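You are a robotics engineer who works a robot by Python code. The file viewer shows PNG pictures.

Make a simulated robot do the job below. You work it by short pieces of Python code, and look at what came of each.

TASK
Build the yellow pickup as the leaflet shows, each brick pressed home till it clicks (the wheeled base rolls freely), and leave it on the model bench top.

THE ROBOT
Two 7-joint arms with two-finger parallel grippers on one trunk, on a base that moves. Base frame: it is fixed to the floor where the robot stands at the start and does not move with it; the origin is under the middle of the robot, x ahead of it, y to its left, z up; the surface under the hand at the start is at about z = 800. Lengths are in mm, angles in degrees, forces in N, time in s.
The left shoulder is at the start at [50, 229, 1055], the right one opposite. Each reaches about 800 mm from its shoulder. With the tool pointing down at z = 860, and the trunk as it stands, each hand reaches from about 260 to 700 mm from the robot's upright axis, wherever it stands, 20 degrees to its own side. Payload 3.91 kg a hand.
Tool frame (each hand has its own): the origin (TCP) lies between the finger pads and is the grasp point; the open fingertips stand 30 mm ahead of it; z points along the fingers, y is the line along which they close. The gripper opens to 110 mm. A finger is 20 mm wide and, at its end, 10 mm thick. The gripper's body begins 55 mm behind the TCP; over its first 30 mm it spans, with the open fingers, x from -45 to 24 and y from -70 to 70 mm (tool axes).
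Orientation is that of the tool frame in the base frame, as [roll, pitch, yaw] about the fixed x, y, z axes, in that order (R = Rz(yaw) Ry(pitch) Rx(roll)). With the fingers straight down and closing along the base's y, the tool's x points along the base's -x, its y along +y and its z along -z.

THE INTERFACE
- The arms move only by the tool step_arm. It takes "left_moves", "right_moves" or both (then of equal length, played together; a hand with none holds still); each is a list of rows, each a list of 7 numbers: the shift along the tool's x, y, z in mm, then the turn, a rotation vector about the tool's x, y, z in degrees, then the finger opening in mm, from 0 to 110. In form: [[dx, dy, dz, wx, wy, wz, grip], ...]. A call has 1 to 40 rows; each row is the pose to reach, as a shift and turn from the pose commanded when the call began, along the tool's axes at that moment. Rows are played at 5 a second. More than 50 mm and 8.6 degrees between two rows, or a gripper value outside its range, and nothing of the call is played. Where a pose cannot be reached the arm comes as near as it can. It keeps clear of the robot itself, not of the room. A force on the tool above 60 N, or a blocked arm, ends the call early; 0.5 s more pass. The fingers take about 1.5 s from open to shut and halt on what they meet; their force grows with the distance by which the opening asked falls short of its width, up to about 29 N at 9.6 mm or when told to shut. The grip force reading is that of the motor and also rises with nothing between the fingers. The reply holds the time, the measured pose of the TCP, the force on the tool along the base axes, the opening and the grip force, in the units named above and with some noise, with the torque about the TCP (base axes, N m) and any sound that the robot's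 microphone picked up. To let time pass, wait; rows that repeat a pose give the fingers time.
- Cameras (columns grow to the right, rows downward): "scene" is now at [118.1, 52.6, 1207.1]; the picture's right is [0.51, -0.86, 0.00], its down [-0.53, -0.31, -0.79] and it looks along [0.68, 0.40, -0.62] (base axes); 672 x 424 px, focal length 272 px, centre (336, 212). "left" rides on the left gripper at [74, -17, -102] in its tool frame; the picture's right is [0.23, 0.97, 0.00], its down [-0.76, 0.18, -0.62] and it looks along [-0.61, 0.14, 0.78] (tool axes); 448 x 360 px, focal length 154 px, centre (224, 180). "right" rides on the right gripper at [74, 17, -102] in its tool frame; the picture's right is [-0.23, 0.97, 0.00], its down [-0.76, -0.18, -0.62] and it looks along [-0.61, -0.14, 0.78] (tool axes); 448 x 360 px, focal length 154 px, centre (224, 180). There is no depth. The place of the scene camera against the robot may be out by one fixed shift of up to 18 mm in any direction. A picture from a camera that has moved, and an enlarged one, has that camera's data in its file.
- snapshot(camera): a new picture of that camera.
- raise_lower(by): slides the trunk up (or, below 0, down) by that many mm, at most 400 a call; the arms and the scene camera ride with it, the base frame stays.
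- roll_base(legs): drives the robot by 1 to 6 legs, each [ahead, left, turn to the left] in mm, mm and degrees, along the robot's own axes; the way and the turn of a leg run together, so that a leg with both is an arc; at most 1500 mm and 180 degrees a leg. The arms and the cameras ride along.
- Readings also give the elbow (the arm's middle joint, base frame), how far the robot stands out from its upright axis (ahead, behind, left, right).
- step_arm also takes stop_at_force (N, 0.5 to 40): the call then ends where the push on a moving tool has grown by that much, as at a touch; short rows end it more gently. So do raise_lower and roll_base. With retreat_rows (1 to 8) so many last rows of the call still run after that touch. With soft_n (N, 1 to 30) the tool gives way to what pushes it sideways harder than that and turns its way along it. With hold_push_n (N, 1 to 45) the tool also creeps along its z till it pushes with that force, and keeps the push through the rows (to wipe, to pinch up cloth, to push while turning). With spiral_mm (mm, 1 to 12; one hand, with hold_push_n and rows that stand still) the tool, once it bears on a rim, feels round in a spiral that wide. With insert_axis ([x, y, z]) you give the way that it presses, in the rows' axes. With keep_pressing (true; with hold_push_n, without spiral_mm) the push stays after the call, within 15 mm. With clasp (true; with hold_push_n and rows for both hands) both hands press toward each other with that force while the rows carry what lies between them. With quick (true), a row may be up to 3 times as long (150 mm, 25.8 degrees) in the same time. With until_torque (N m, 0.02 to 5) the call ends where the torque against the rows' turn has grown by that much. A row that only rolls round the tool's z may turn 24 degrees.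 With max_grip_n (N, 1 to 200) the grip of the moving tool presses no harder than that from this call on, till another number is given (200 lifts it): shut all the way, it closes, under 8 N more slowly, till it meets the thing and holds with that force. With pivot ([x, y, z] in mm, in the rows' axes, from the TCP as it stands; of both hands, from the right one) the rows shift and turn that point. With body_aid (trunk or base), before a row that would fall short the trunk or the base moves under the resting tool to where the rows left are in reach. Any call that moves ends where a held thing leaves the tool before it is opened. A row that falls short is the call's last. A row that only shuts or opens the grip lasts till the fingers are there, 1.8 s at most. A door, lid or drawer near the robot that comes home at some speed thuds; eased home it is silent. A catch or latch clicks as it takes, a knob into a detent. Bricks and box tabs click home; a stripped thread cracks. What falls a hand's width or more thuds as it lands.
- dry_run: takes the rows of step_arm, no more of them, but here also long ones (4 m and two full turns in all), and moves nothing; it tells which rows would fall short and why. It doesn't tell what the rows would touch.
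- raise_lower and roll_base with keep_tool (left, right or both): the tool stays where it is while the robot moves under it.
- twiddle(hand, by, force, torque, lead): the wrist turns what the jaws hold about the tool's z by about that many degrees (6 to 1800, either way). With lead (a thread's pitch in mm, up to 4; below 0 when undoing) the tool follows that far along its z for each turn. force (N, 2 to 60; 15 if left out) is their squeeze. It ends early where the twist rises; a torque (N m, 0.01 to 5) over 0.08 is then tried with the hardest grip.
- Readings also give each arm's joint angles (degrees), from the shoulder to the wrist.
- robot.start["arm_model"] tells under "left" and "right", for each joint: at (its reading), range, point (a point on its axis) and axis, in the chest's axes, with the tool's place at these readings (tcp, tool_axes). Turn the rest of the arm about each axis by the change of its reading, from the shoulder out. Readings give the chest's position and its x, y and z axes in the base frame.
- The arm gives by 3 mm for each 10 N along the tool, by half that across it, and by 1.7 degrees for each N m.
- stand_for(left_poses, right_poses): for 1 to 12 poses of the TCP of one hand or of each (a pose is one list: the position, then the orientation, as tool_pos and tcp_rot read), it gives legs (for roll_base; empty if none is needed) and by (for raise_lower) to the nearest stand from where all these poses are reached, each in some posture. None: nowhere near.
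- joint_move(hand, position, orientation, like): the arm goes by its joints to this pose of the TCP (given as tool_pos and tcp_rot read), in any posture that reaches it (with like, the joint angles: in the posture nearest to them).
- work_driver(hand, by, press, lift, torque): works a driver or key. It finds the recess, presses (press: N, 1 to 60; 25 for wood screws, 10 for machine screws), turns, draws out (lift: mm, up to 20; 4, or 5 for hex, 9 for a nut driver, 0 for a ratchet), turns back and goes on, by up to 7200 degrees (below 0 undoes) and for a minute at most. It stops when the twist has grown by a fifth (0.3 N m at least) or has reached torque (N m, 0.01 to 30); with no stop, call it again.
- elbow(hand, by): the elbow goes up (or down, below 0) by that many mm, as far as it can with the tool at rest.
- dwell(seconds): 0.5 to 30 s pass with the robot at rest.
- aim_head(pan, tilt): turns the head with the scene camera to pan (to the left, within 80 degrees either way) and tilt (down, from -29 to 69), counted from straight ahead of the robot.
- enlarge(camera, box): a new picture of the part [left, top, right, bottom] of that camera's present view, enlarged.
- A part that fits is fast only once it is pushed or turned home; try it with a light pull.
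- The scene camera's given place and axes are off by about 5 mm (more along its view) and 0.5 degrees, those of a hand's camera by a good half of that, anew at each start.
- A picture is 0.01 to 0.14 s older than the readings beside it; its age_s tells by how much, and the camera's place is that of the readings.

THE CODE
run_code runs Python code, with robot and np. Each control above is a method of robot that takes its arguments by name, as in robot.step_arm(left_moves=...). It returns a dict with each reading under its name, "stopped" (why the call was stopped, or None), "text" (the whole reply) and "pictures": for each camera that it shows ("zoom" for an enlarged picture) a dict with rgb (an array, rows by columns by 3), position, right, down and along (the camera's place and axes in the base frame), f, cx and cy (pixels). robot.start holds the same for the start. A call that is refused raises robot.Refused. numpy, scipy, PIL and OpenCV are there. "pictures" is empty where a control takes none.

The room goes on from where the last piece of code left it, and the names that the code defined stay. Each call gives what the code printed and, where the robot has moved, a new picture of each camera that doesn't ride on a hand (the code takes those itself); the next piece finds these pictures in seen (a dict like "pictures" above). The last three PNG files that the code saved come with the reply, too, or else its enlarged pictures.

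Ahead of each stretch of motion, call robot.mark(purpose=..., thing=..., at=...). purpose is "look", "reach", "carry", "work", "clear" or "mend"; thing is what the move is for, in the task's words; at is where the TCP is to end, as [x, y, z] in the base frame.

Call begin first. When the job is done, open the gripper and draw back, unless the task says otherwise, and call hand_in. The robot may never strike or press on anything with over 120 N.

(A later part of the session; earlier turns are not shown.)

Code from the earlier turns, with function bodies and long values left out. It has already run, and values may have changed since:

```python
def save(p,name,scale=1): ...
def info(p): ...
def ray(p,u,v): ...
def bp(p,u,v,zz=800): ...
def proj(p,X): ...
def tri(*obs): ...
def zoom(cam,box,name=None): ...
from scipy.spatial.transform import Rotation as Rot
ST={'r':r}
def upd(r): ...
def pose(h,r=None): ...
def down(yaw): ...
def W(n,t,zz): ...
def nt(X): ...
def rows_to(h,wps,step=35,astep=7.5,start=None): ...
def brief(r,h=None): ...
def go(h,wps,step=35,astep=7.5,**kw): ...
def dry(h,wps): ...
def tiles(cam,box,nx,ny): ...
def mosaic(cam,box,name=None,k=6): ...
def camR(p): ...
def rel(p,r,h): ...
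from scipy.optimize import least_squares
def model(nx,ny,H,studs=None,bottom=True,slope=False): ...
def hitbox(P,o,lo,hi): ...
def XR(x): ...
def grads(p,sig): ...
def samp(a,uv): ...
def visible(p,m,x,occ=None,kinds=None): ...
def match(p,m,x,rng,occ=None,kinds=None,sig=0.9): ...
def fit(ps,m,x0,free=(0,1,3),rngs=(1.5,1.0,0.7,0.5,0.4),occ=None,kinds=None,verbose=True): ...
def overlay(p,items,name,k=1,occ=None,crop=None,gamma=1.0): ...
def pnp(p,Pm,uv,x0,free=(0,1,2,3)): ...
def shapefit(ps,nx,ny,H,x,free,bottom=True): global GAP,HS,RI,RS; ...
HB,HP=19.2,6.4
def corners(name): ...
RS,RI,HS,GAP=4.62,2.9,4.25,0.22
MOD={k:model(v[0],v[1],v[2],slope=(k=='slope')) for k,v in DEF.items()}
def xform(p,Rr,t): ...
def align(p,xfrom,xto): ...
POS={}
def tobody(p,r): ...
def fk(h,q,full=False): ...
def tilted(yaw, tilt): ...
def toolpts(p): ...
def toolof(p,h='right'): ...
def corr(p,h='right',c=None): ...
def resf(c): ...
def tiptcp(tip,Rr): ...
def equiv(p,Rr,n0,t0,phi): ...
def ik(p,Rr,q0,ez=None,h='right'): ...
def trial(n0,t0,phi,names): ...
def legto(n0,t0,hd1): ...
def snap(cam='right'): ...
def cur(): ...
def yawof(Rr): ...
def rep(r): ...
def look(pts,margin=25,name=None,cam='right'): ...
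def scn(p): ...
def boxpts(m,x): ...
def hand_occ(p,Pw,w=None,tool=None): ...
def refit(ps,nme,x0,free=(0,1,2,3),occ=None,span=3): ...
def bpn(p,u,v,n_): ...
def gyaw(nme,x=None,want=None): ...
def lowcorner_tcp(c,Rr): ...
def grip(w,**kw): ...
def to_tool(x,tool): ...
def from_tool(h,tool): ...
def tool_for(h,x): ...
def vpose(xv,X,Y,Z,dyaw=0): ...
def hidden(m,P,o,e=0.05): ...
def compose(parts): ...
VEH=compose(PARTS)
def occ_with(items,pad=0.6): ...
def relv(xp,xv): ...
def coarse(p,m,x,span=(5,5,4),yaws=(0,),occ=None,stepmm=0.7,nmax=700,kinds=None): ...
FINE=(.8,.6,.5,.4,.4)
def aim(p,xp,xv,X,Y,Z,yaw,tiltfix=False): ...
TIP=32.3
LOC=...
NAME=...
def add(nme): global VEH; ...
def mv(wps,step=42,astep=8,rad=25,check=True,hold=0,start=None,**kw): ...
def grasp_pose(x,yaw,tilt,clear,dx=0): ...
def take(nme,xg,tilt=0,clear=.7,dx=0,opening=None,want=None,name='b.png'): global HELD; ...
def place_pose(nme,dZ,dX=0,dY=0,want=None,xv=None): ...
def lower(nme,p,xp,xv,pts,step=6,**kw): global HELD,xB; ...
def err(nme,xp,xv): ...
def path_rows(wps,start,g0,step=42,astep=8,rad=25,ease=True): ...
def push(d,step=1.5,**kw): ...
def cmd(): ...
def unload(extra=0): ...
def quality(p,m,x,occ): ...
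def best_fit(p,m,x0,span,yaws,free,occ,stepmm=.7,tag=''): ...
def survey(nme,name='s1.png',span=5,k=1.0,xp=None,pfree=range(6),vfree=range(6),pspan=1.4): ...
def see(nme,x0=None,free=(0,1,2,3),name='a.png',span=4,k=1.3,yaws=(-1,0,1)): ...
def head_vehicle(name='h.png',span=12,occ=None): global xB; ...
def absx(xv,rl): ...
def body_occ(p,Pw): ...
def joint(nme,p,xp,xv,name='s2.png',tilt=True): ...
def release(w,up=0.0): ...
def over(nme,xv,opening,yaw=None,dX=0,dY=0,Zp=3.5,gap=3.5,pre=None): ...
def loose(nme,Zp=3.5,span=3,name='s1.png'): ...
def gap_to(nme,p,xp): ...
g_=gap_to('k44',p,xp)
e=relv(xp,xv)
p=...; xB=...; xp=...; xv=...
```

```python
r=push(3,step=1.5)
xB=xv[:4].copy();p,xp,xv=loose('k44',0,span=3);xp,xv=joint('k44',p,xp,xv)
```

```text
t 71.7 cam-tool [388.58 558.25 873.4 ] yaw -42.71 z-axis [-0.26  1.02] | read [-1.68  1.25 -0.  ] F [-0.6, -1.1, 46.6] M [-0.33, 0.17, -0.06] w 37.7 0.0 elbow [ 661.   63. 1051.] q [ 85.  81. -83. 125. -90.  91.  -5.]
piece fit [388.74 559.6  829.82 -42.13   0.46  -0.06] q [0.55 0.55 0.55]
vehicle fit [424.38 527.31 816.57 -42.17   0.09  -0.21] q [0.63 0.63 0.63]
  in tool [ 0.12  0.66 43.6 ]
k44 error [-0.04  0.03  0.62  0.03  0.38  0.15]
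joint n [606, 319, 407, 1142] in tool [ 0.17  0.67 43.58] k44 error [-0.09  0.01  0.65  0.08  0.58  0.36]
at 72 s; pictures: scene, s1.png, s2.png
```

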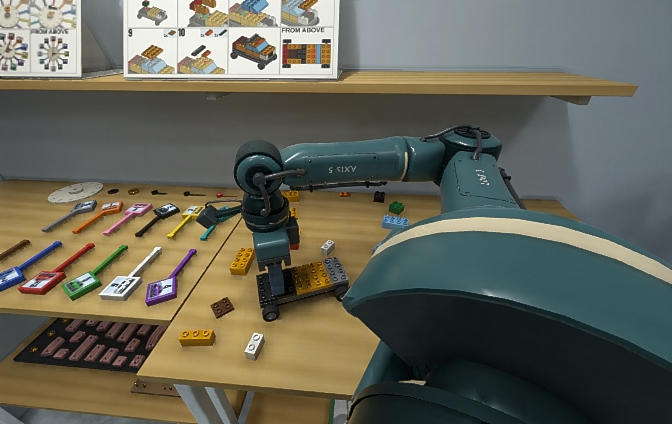

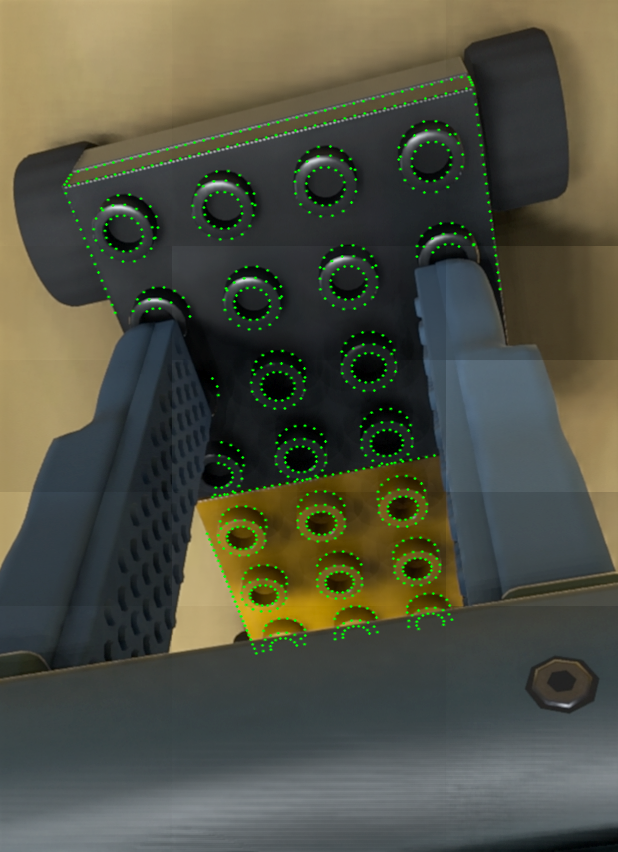

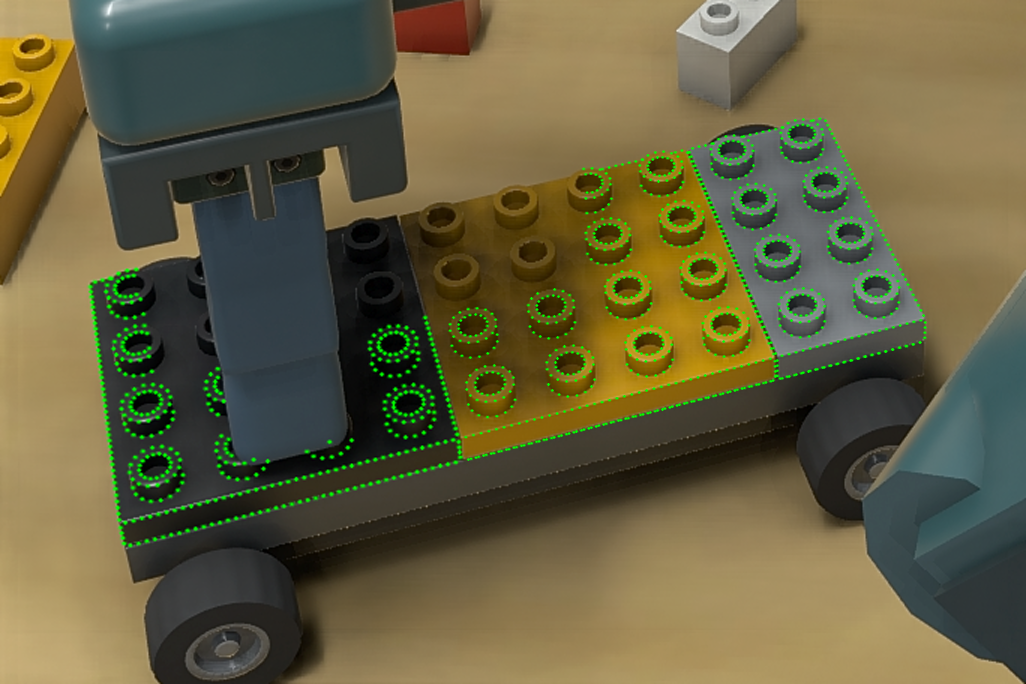

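```python
def rock(axis_w,deg,d=0,n=4):
    t,Rt=cur();a=Rt.inv().apply(axis_w);v=Rt.inv().apply([0,0,-1.])
    rows=[[*(v*d*(i+1)/n).tolist(),*(a*deg*(i+1)/n).tolist(),float(ST['rightg'])] for i in range(n)]
    r=upd(robot.step_arm(right_moves=rows,pivot=[0,0,TIP]));rep(r);return r
ex=Rot.from_euler('z',xB[3],degrees=True).apply([1,0,0])
r=rock(ex,-1.3,d=1.2)
xB=xv[:4].copy();p,xp,xv=loose('k44',0,span=3);xp,xv=joint('k44',p,xp,xv)
```

```text
t 72.7 cam-tool [386.91 559.82 873.79] yaw -42.46 z-axis [-0.34  0.23] | read [-0.61  0.68 -1.59] F [-3.2, -2.9, 48.8] M [-0.09, -0.12, 0.0] w 37.7 0.1 elbow [ 658.   68. 1047.] q [ 85.  80. -83. 124. -89.  92.  -5.]
  STOP: None | ['heard: click']
piece fit [386.81 560.87 830.71 -41.89  -0.01  -0.08] q [0.55 0.55 0.55]
vehicle fit [422.78 528.54 817.7  -41.91   0.2   -0.25] q [0.62 0.62 0.62]
  in tool [ 0.47  0.75 43.08]
k44 error [-0.31  0.08  0.43  0.01 -0.21  0.17]
joint n [599, 319, 383, 1163] in tool [ 0.46  0.75 43.12] k44 error [-0.13 -0.03  0.02  0.12 -0.02 -0.08]
at 73 s; pictures: scene, s1.png, s2.png
```

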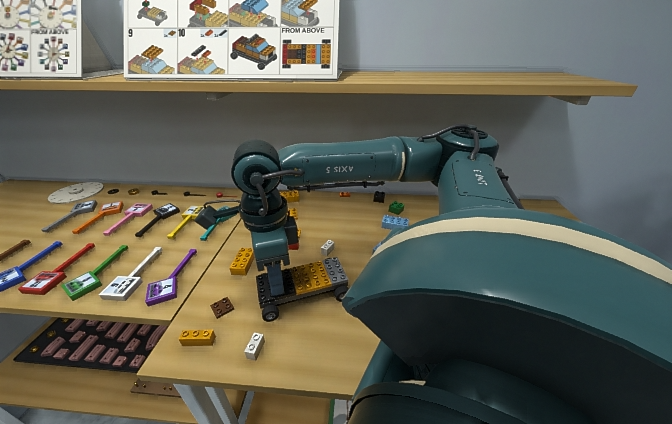

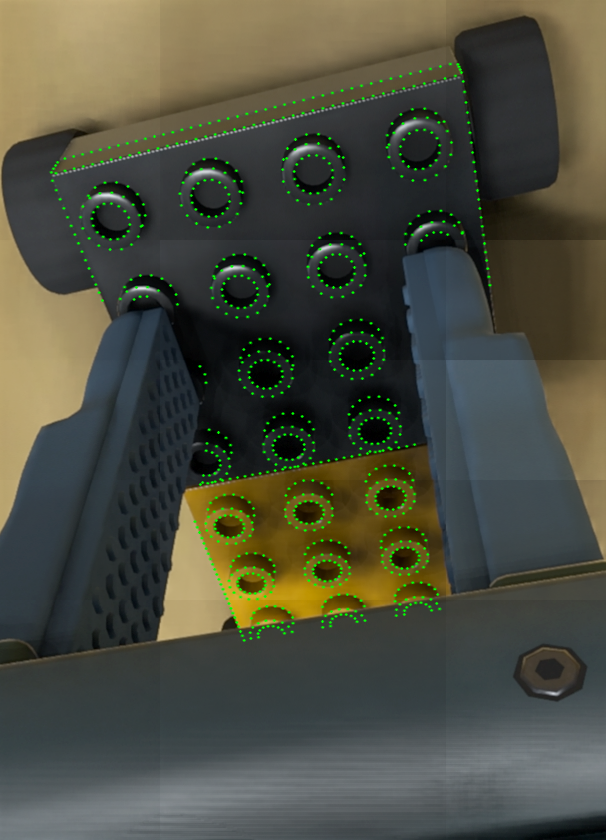

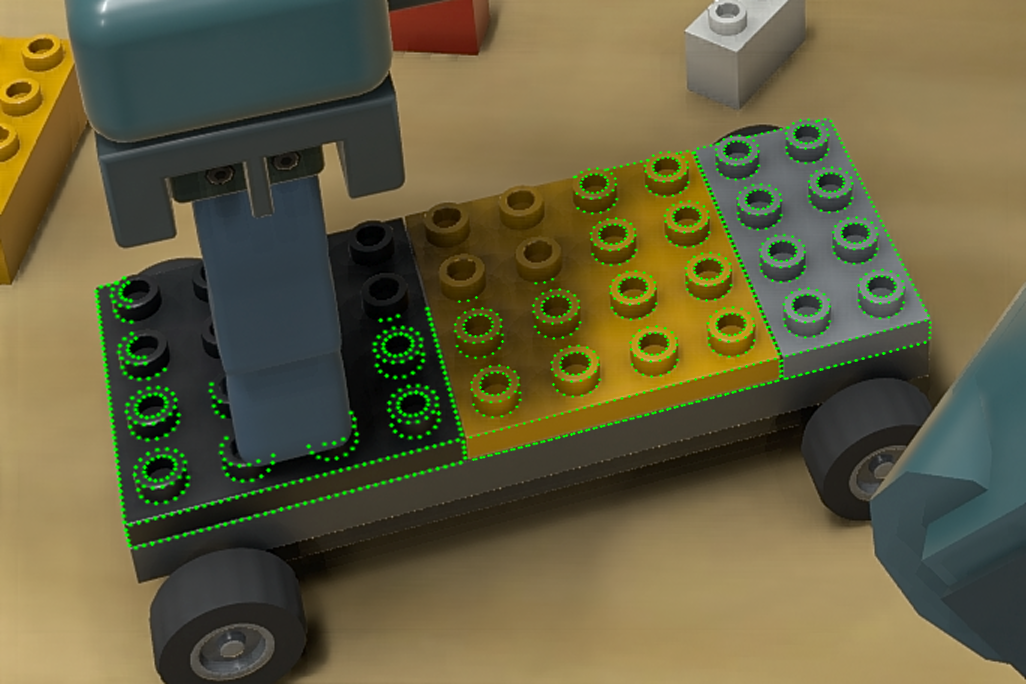

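```python
add('k44');xB=xv[:4].copy()
nme='y24a';yw=gyaw(nme);g,Rg=grasp_pose(POS[nme],yw,0,4)
robot.mark(purpose='reach',thing=NAME[nme],at=g.tolist())
t,Rt=cur()
mv([(t+[0,0,13],Rt,38),(t+(g-t)*[.65,.65,0]+[0,0,8],down(yw+5),76),(g+[0,0,30],Rg,80)],rad=8,step=35,hold=1)
xg,pg=see(nme)
```

```text
t 75.5 cam-tool [426.04 682.13 858.44] yaw -64.51 z-axis [-0.66 -1.16] | read [-1.84  0.17 -1.34] F [0.1, -0.2, -0.9] M [0.01, 0.01, 0.0] w 79.7 0.2 elbow [ 667.  157. 1045.] q [ 86.  64. -86.  93. -90.  92.   2.]
y24a fit [422.86 682.79 797.74  25.73] q [0.61 0.6  0.6 ]
at 76 s; pictures: scene, a.png
```

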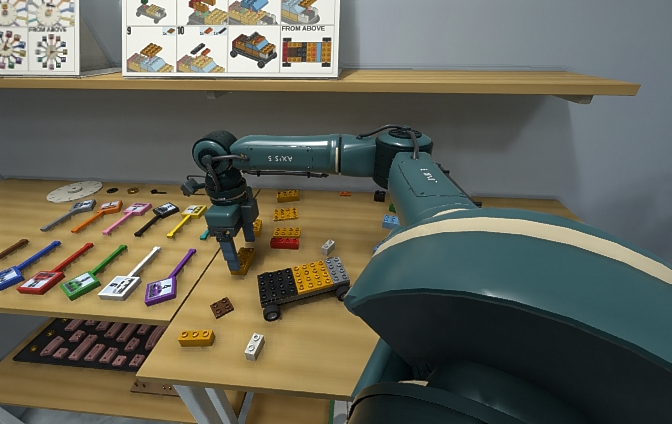

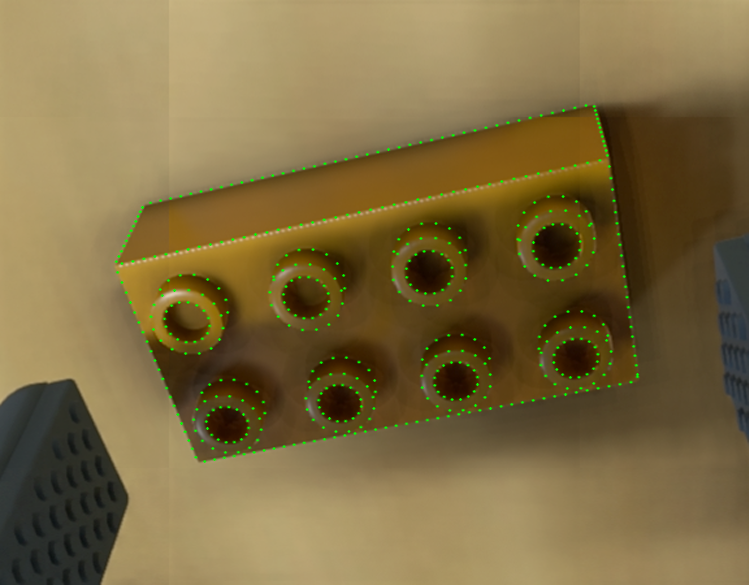

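```python
def carry(nme,dZ,dX=0,dY=0,want=None,via=None,zc=None):
    tg,Rp=place_pose(nme,dZ,dX,dY,want)
    robot.mark(purpose='carry',thing=NAME[nme],at=(tg-[0,0,dZ-3]).tolist())
    t,Rt=cur();Rm=lambda s:Rt*Rot.from_rotvec((Rt.inv()*Rp).as_rotvec()*s)
    zc=tg[2]+4 if zc is None else zc
    if via is None: wps=[(np.array([*(t+(tg-t)*.04)[:2],zc-8]),Rt,0),(np.array([*(t+(tg-t)*.6)[:2],zc]),Rm(.65),0),(tg,Rp,0)]
    else: wps=[(np.array(v[0],float),Rm(v[1]),0) for v in via]+[(tg,Rp,0)]
    mv(wps,rad=18,step=38,hold=1)
x3=take('y24a',xg,clear=4,opening=76)
xB[:2]=[424.5,526.5];xB[2]=817.2
carry('y24a',14)
p,xp,xv=survey('y24a')
```

```text
t 76.8 cam-tool [422.86 680.85 833.33] yaw -64.00 z-axis [ 0.57 -0.05] | read [-1.76  1.65 -0.63] F [-0.1, 0.1, 0.5] M [0.01, 0.01, 0.01] w 76.6 0.1 elbow [ 665.  155. 1037.] q [ 84.  64. -87.  94. -93.  88.   3.]
y24a fit [423.46 681.04 796.69  25.63] q [0.54 0.54 0.54]
before grip: piece in tool [ 0.1   0.3  36.64] tips above underside 4.29
t 77.9 cam-tool [422.87 680.95 833.34] yaw -64.00 z-axis [ 0.56 -0.05] | read [-1.77  1.55 -0.64] F [-0.3, 0.3, 0.6] M [-0.01, 0.0, 0.0] w 62.9 28.7 elbow [ 666.  158. 1037.] q [ 84.  64. -87.  94. -93.  88.   3.]
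y24a fit [422.98 680.59 797.07  26.12  -0.29  -0.54] q [0.58 0.58 0.58]
held [-0.19 -0.36 36.27]
t 80.2 cam-tool [449.65 505.41 887.31] yaw -42.27 z-axis [-0.55 -0.02] | read [-2.15  1.79 -2.11] F [-0.1, -0.4, 0.7] M [-0.02, 0.02, 0.03] w 62.9 28.3 elbow [ 627.  -16. 1058.] q [ 85.  97. -80. 128. -86.  93. -18.]
piece fit [449.18 505.13 851.23  47.89   0.3    0.33] q [0.75 0.75 0.75]
vehicle fit [425.08 524.83 817.74 -42.12   0.28  -0.23] q [0.63 0.63 0.63]
  in tool [-0.09 -0.28 36.09]
y24a error [-0.78  1.71 14.15  0.01  0.53  0.61]
at 80 s; pictures: scene, b.png, s1.png
```

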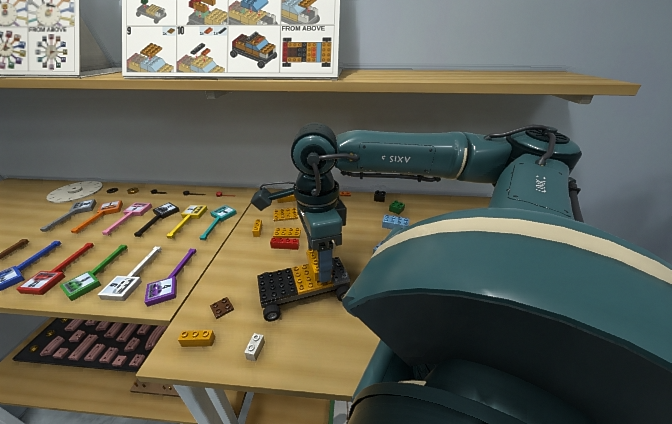

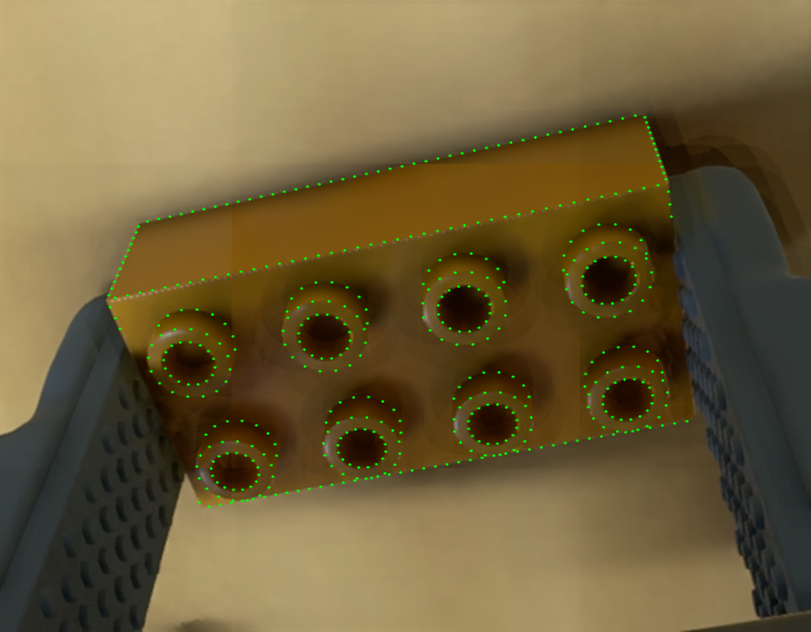

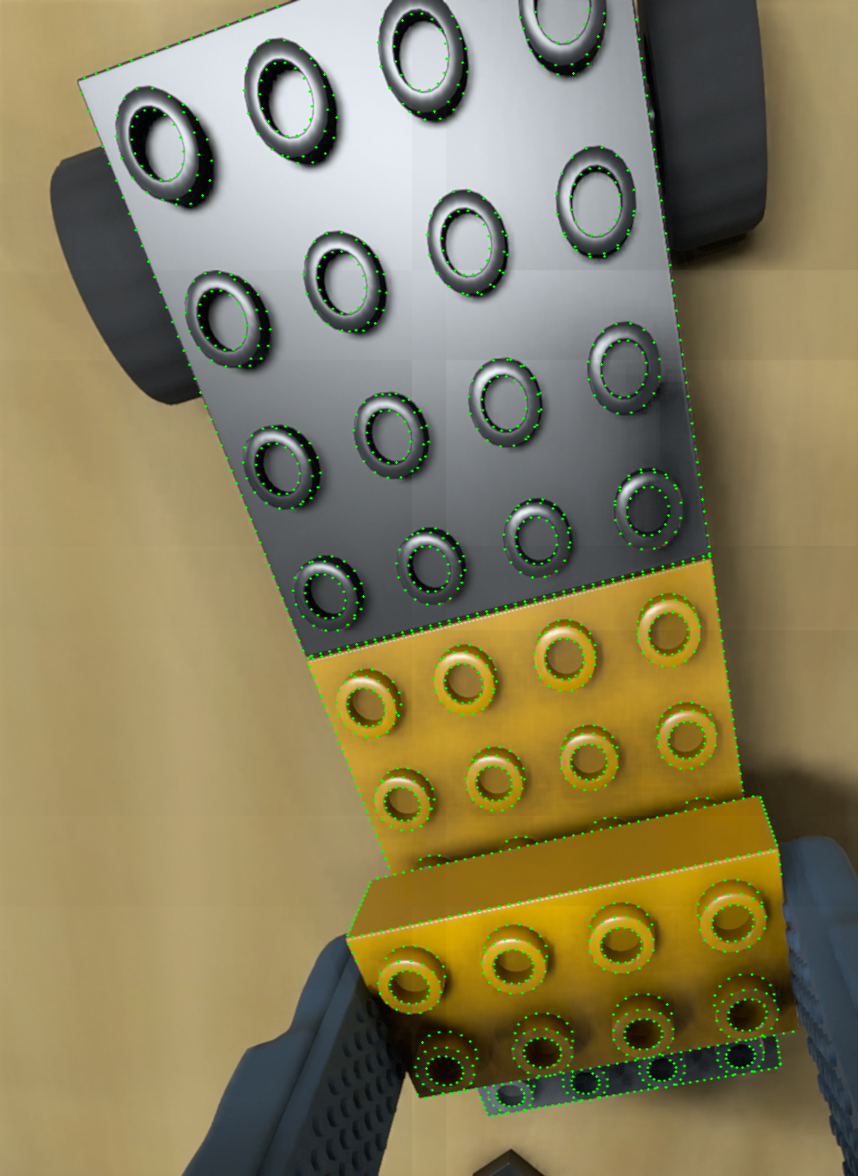

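```python
def err(nme,xp,xv):
    X,Y,Z,_=LOC[nme];e=relv(xp,xv)-[X,Y,Z,ST['yawloc'],0,0];e[3]=(e[3]+180)%360-180;print(nme,'error',e);ST['e']=e;return e
def clicked(r): return 'click' in r['text']
def press_held(nme,p,xp,xv,force,bias=(0,0)):
    robot.mark(purpose='work',thing=NAME[nme],at=(cur()[0]-[0,0,ST['e'][2]]).tolist())
    return lower(nme,p,xp,xv,[(*bias,min(4.6,ST['e'][2]-.5)),(*bias,-.41*force)],step=2.2)
lower('y24a',p,xp,xv,[(0,0,5.5)],hold=1,tiltfix=True)
p,xp,xv=survey('y24a',span=2.1);xp,xv=joint('y24a',p,xp,xv)
e=ST['e']
if max(abs(e[0]),abs(e[1]))<1.0 and e[2]>4.4:
    r=press_held('y24a',p,xp,xv,24)
    p,xp,xv=survey('y24a',span=4);xp,xv=joint('y24a',p,xp,xv)
```

```text
t 81.3 cam-tool [447.88 503.88 877.46] yaw -42.27 z-axis [0.31 0.07] | read [-1.38  2.42  0.04] F [0.4, 0.1, 0.2] M [0.02, 0.02, 0.02] w 62.9 29.1 elbow [ 629.  -14. 1060.] q [ 84.  97. -81. 130. -88.  92. -17.]
piece fit [447.98 503.65 841.41  47.91  -0.37  -0.31] q [0.76 0.75 0.76]
vehicle fit [424.76 525.8  816.99 -42.14   0.32  -0.05] q [0.63 0.63 0.63]
  in tool [-0.11 -0.26 36.05]
y24a error [ 0.1  -0.71  5.2   0.05 -0.33  0.  ]
joint n [479, 1315, 239, 1574] in tool [-0.13 -0.3  36.08] y24a error [ 0.11 -0.75  5.16 -0.01 -0.32  0.06]
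t 83.2 cam-tool [448.53 504.97 873.9 ] yaw -42.37 z-axis [0.41 0.28] | read [-3.13  1.63 -2.7 ] F [1.0, -0.1, 23.1] M [-0.15, 0.05, 0.0] w 62.9 28.2 elbow [ 629.  -14. 1060.] q [ 83.  97. -82. 129. -89.  90. -17.]
  STOP: None | ['heard: click']
piece fit [448.67 504.78 837.83  47.72  -0.33  -0.34] q [0.76 0.76 0.76]
vehicle fit [424.88 526.52 818.48 -42.32   0.26  -0.15] q [0.64 0.64 0.63]
  in tool [-0.16 -0.35 36.08]
y24a error [ 0.28  0.03  0.06  0.03 -0.18 -0.08]
joint n [480, 1319, 242, 1532] in tool [-0.1  -0.36 36.06] y24a error [ 0.22  0.02  0.07 -0.01 -0.09 -0.1 ]
at 83 s; pictures: scene, s1.png, s2.png
```

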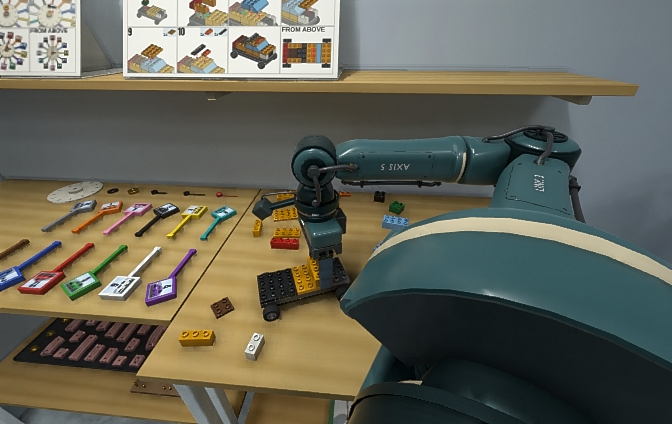

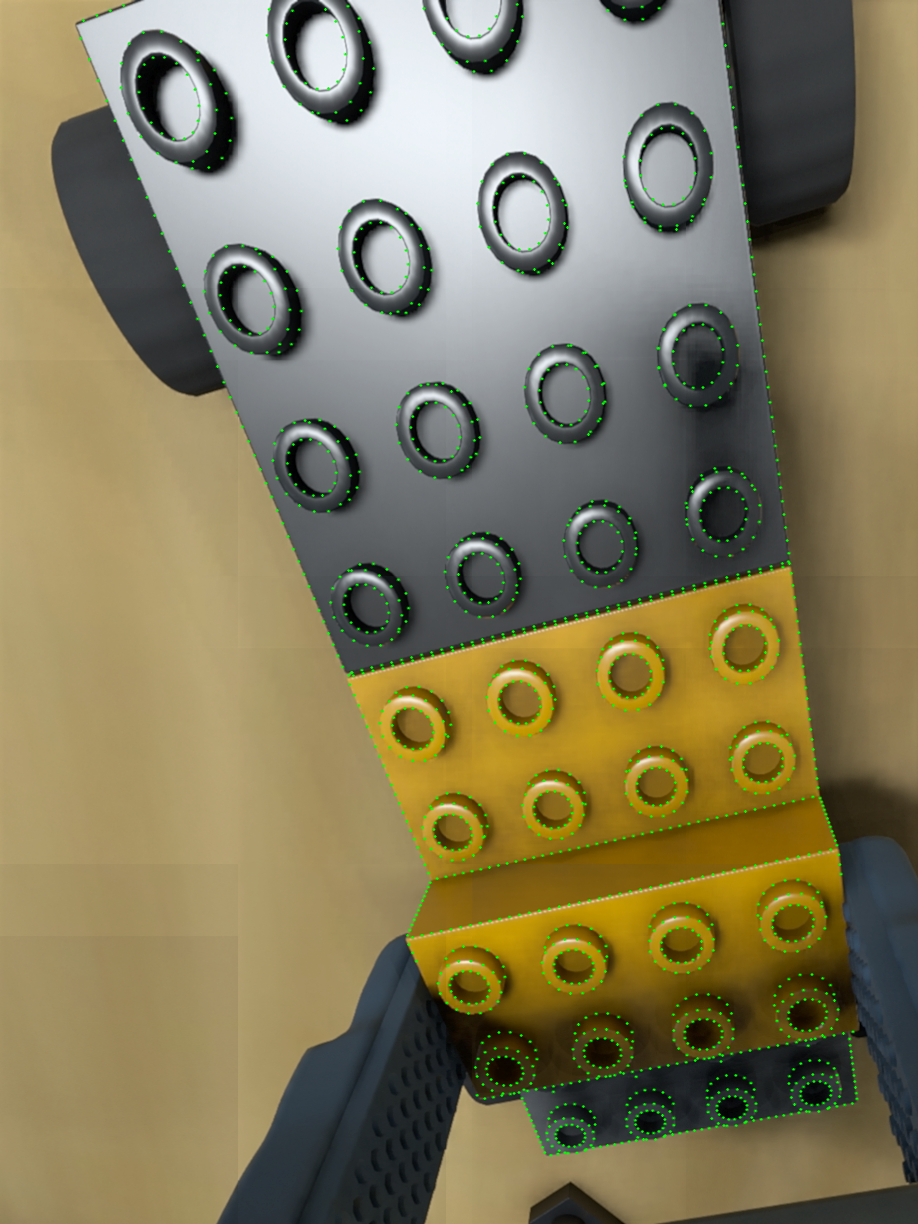

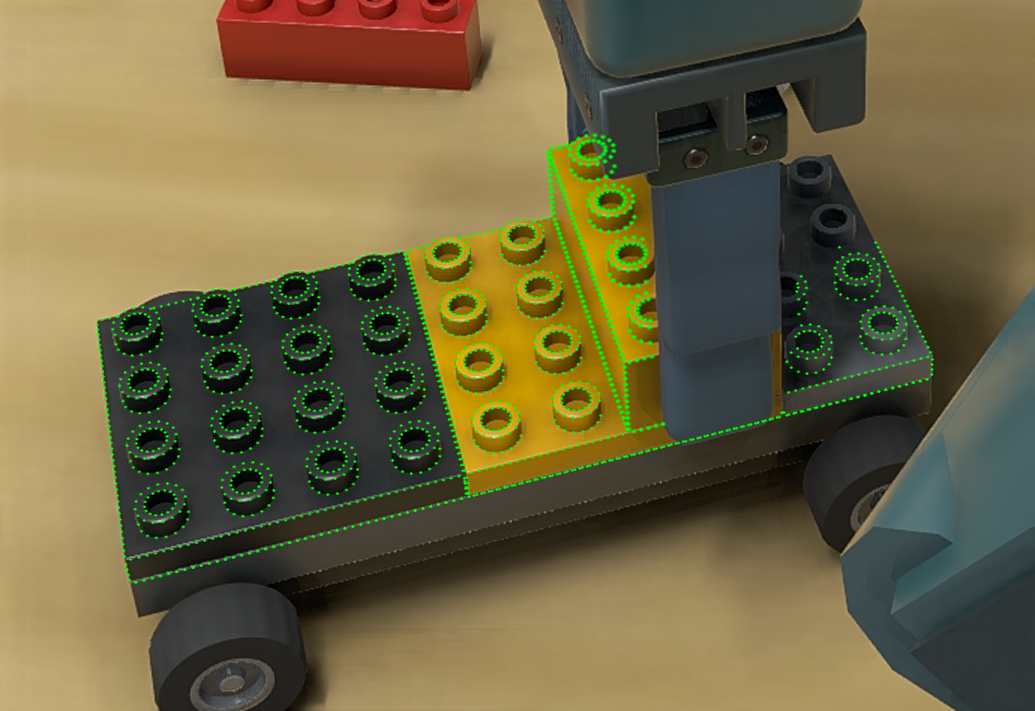

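```python
add('y24a');xB=xv[:4].copy()
robot.mark(purpose='clear',thing=NAME['y24a'],at=(cur()[0]+[0,0,28]).tolist())
release(76)
nme='y24b';yw=gyaw(nme);g,Rg=grasp_pose(POS[nme],yw,20,3,2.2)
robot.mark(purpose='reach',thing=NAME[nme],at=g.tolist())
t,Rt=cur()
mv([(t+[0,0,30],Rt,78),(W(720,335,895),tilted(-10,8),80),(W(820,380,874),tilted(25,16),80),(g+[0,0,28],Rg,80)],rad=14,step=38,hold=1)
xg,pg=see(nme)
```

```text
t 84.3 cam-tool [448.55 504.95 873.88] yaw -42.37 z-axis [0.41 0.21] | read [-3.15  1.65 -2.68] F [0.4, 0.4, 0.4] M [0.01, 0.01, -0.01] w 75.7 0.0 elbow [ 629.  -14. 1060.] q [ 83.  97. -82. 130. -89.  91. -17.]
t 88.2 cam-tool [683.07 767.07 861.28] yaw 41.58 z-axis [14.69 12.88] | read [-0.97  0.43 -1.18] F [0.4, 0.3, -0.9] M [0.03, 0.0, -0.04] w 79.4 0.0 elbow [ 660.  196. 1041.] q [  85.   57.  -83.   41. -105.   73. -147.]
y24b fit [691.88 771.99 799.11 -48.54] q [0.6 0.6 0.6]
at 88 s; pictures: scene, a.png
```

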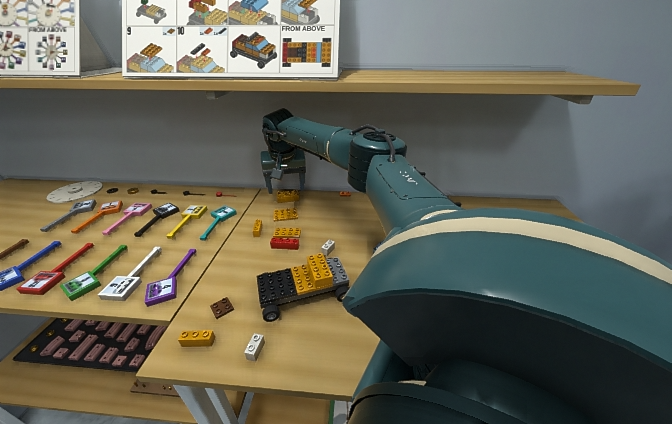

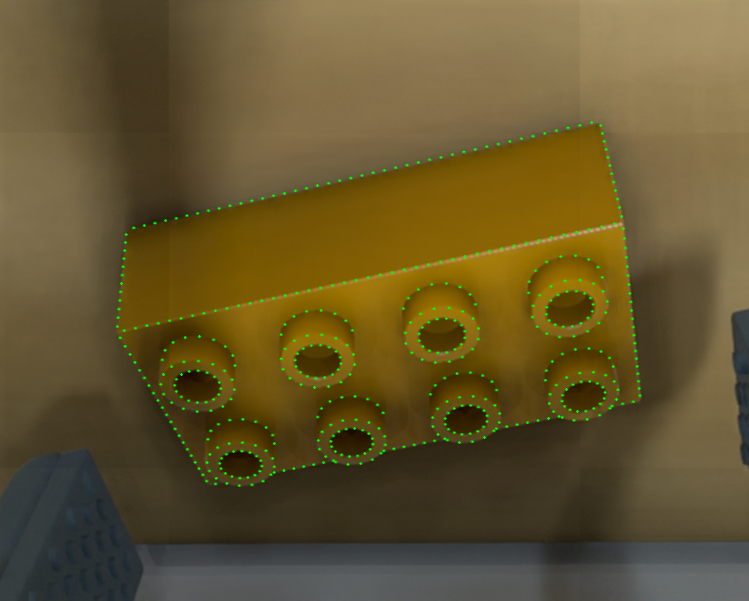

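```python
xh=head_vehicle();print(xh-xB)
x3=take('y24b',xg,tilt=20,clear=3,dx=2.2,opening=76)
xB=np.array([xh[0]+.8,xh[1],817.5,xh[3]])
t,Rt=cur();n_,t_,_=nt(t)
carry('y24b',27,-3,via=[(W(n_-6,t_-2,868),0),(W(800,385,884),.35),(W(690,345,905),.8)])
p,xp,xv=survey('y24b')
```

```text
fit [421.34 525.93 818.5  -42.39] n 2213 med 0.149
[-3.53 -0.59  0.   -0.08]
t 89.3 cam-tool [684.52 765.42 835.62] yaw 41.68 z-axis [14.71 12.97] | read [-0.82  0.48 -2.82] F [-0.8, 0.0, 1.4] M [0.0, -0.01, 0.0] w 75.9 0.1 elbow [ 662.  194. 1031.] q [  82.   56.  -83.   40. -104.   70. -147.]
y24b fit [690.99 771.47 799.58 -48.49] q [0.6  0.59 0.59]
before grip: piece in tool [ 4.02  0.28 36.89] tips above underside 2.27
t 90.4 cam-tool [684.42 765.45 835.44] yaw 41.69 z-axis [14.72 12.98] | read [-0.82  0.55 -2.84] F [-0.8, 1.0, -0.4] M [0.01, -0.04, -0.03] w 62.7 29.0 elbow [ 655.  198. 1028.] q [  82.   56.  -83.   40. -104.   70. -147.]
y24b fit [691.85 771.38 799.36 -48.48   0.44  -0.14] q [0.62 0.61 0.62]
held [ 3.44 -0.45 37.15]
t 94.2 cam-tool [413.83 534.42 899.54] yaw -42.69 z-axis [ 14.27 -12.86] | read [-0.93  0.48 -1.14] F [-1.0, -1.0, 0.0] M [0.02, 0.0, 0.02] w 62.7 28.9 elbow [ 665.  100. 1051.] q [ 88.  75. -83. 123. -88. 114.  -1.]
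piece fit [ 420.26  528.08  863.28 -132.59   -0.21    0.23] q [0.66 0.66 0.65]
vehicle fit [424.04 526.81 817.84 -42.25   0.14  -0.06] q [0.58 0.58 0.58]
  in tool [ 3.65 -0.45 37.19]
y24b error [-3.6  -1.5  26.25 -0.34 -0.27  0.1 ]
at 94 s; pictures: scene, h.png, b.png, s1.png
```

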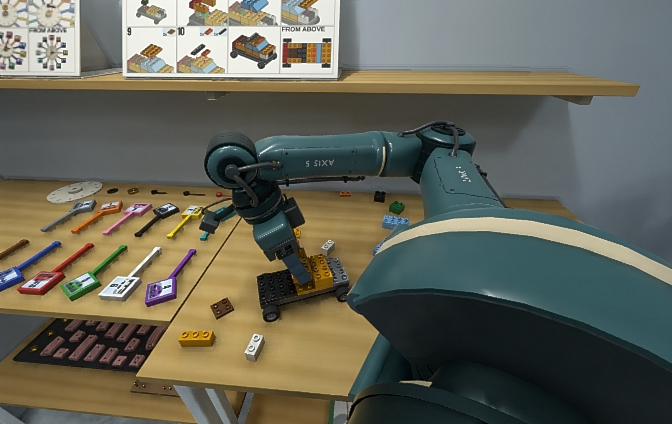

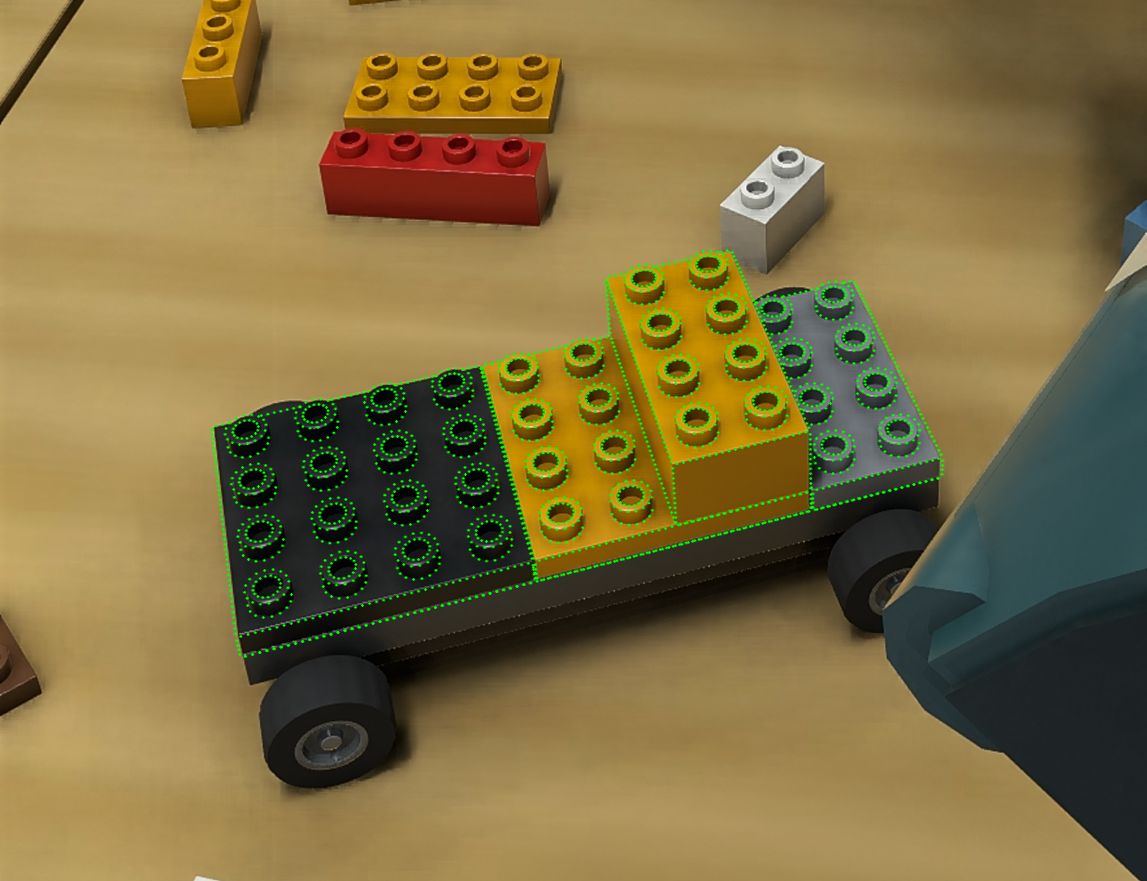

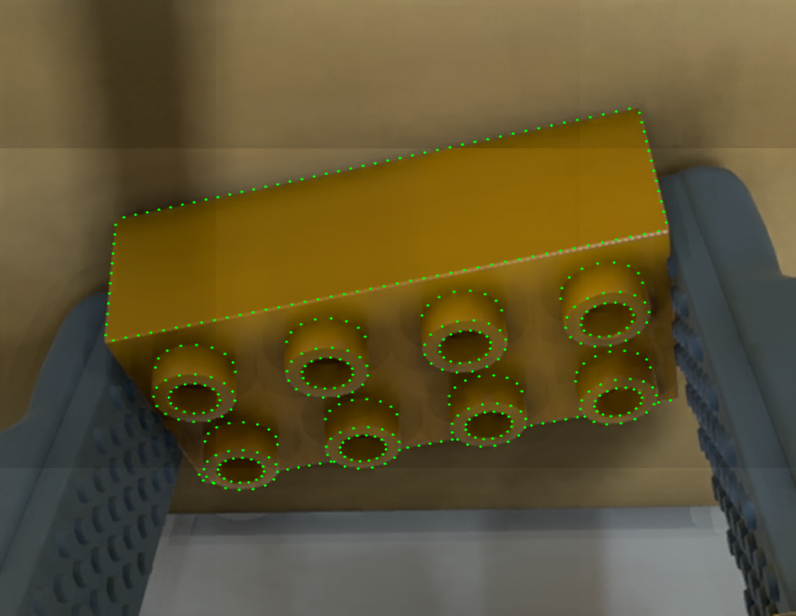

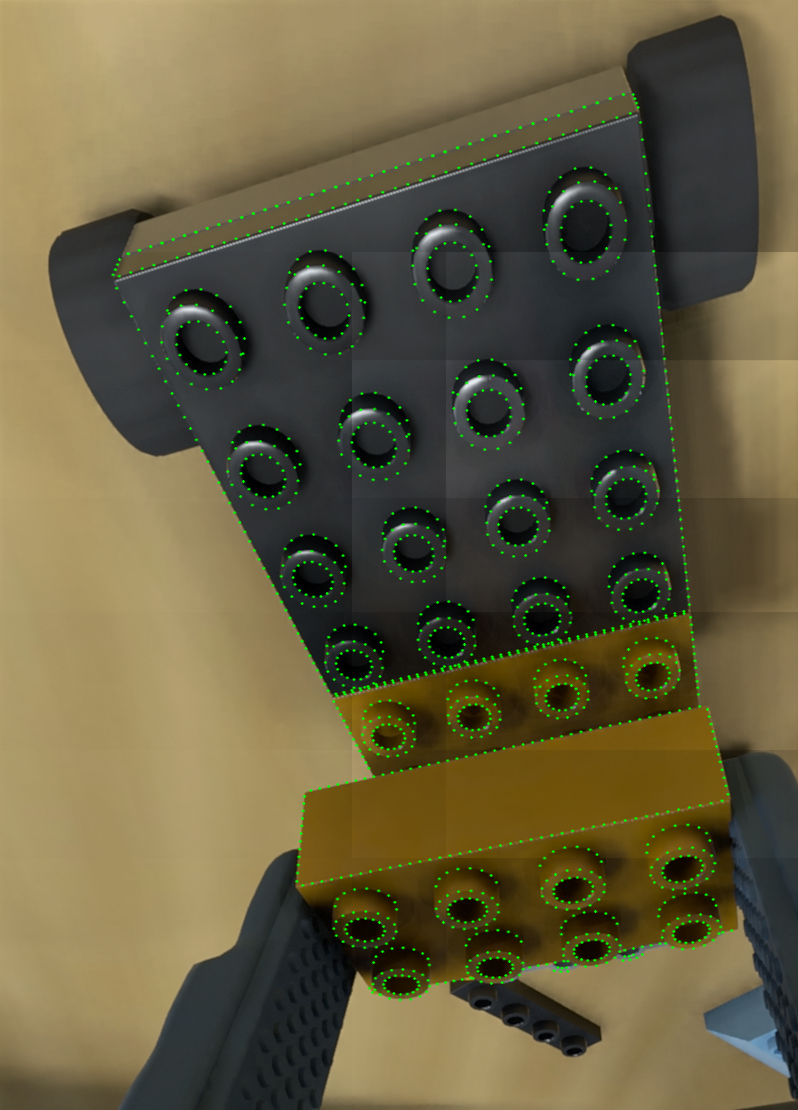

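```python
lower('y24b',p,xp,xv,[(-1.8,0,17),(-.5,0,5.5)],hold=1,step=7,tiltfix=True)
p,xp,xv=survey('y24b',span=2.8);xp,xv=joint('y24b',p,xp,xv)
e=ST['e']
if abs(e[0])<1.2 and abs(e[1])<1.0 and e[2]>4.4:
    r=press_held('y24b',p,xp,xv,24,bias=(.1,0))
    p,xp,xv=survey('y24b',span=4);xp,xv=joint('y24b',p,xp,xv)
```

```text
t 95.5 cam-tool [417.23 533.66 880.23] yaw -42.08 z-axis [ 14.49 -12.76] | read [-2.63  0.64 -1.63] F [-0.8, -0.2, -0.1] M [0.0, -0.01, 0.01] w 62.7 29.1 elbow [ 666.   93. 1050.] q [ 86.  75. -84. 123. -91. 111.  -2.]
piece fit [ 423.85  527.36  844.03 -131.88    0.11    0.38] q [0.68 0.69 0.68]
vehicle fit [424.68 526.96 818.01 -42.16   0.17  -0.23] q [0.6  0.6  0.61]
  in tool [ 3.6  -0.39 37.16]
y24b error [-0.78 -0.18  6.82  0.28 -0.12  0.21]
joint n [446, 1249, 77, 1545] in tool [ 4.02 -0.32 36.65] y24b error [-1.37 -0.11  7.2   0.06 -0.46  0.14]
at 96 s; pictures: scene, s1.png, s2.png
```

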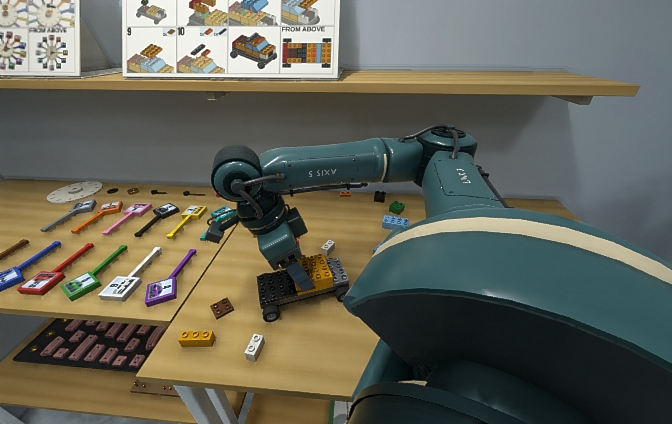

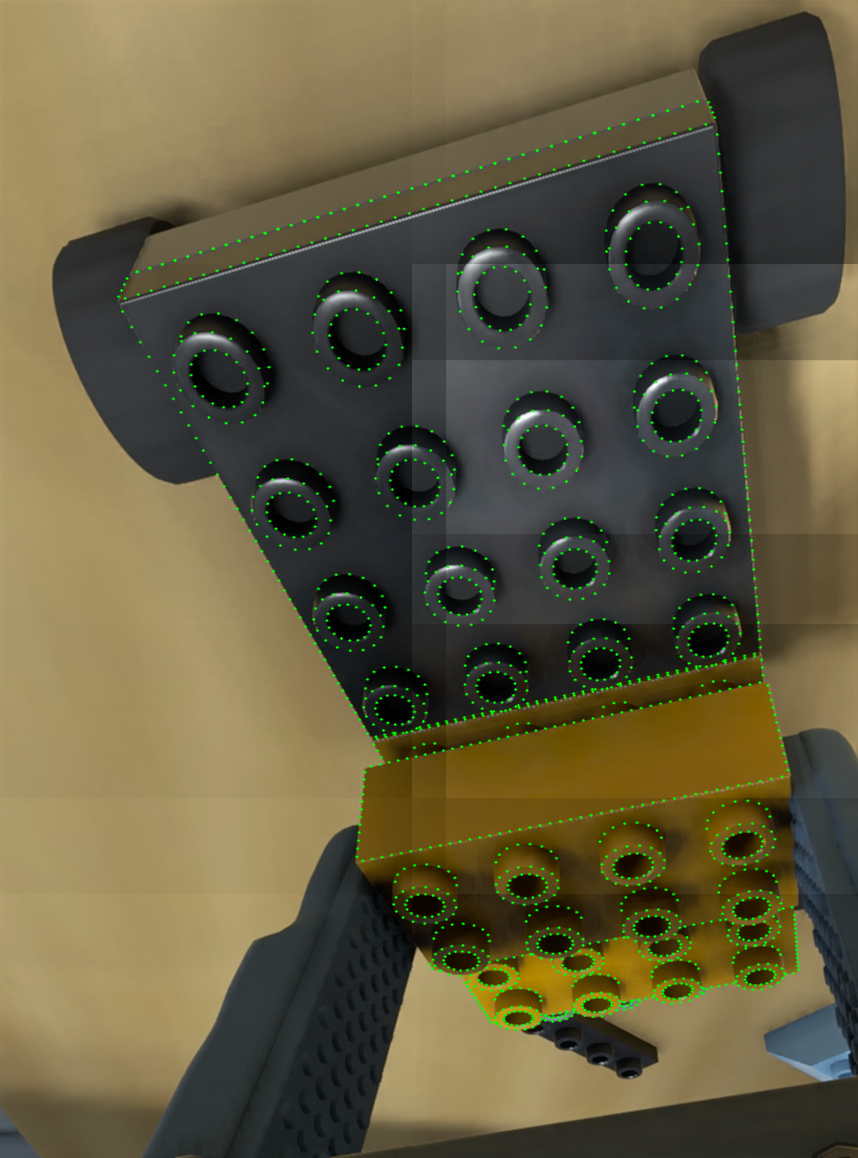

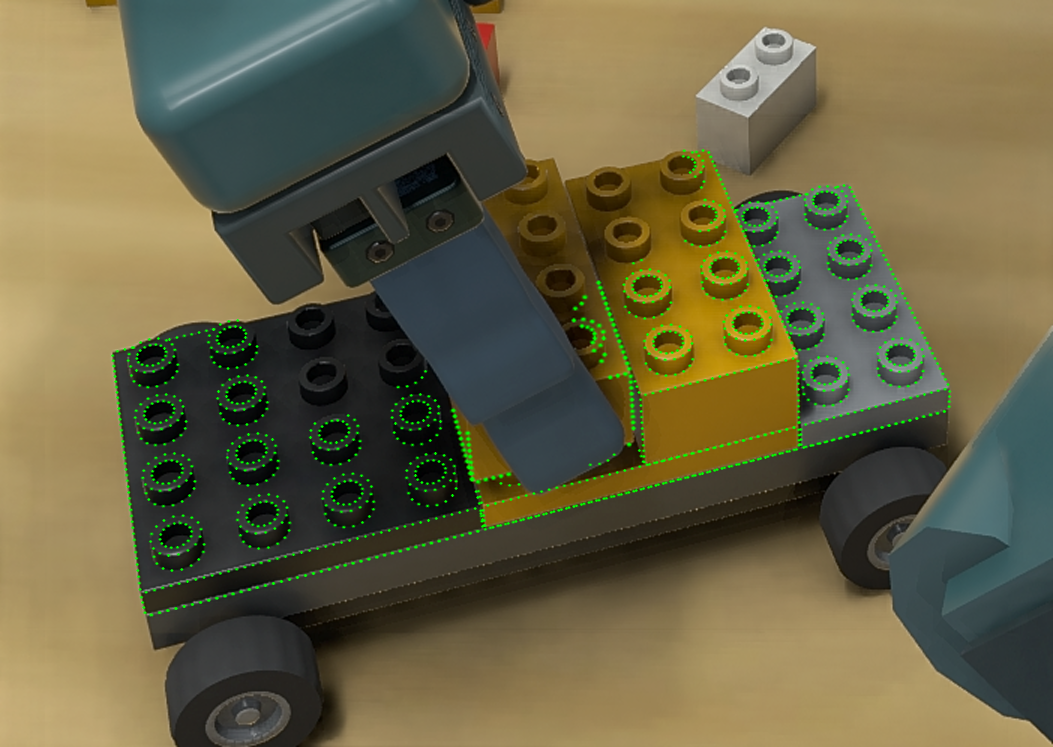

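```python
r=press_held('y24b',p,xp,xv,24,bias=(-.15,0))
p,xp,xv=survey('y24b',span=4);xp,xv=joint('y24b',p,xp,xv)
```

```text
t 97.4 cam-tool [417.02 534.2  872.55] yaw -42.34 z-axis [ 14.75 -12.97] | read [-1.82  0.4  -0.35] F [-0.7, -1.1, 28.8] M [-0.41, -0.04, -0.14] w 62.8 29.2 elbow [ 665.   94. 1044.] q [ 84.  75. -85. 123. -92. 111.  -2.]
  STOP: None | ['heard: click']
piece fit [ 423.48  528.17  836.8  -132.11    0.27    0.33] q [0.69 0.69 0.68]
vehicle fit [423.51 528.2  817.67 -42.34   0.22  -0.18] q [0.65 0.66 0.66]
  in tool [ 3.94 -0.33 36.61]
y24b error [ 0.07  0.03 -0.06  0.23  0.09  0.1 ]
joint n [446, 1221, 68, 1433] in tool [ 4.   -0.34 36.54] y24b error [-0.01  0.02 -0.02  0.14  0.07  0.05]
at 98 s; pictures: scene, s1.png, s2.png
```

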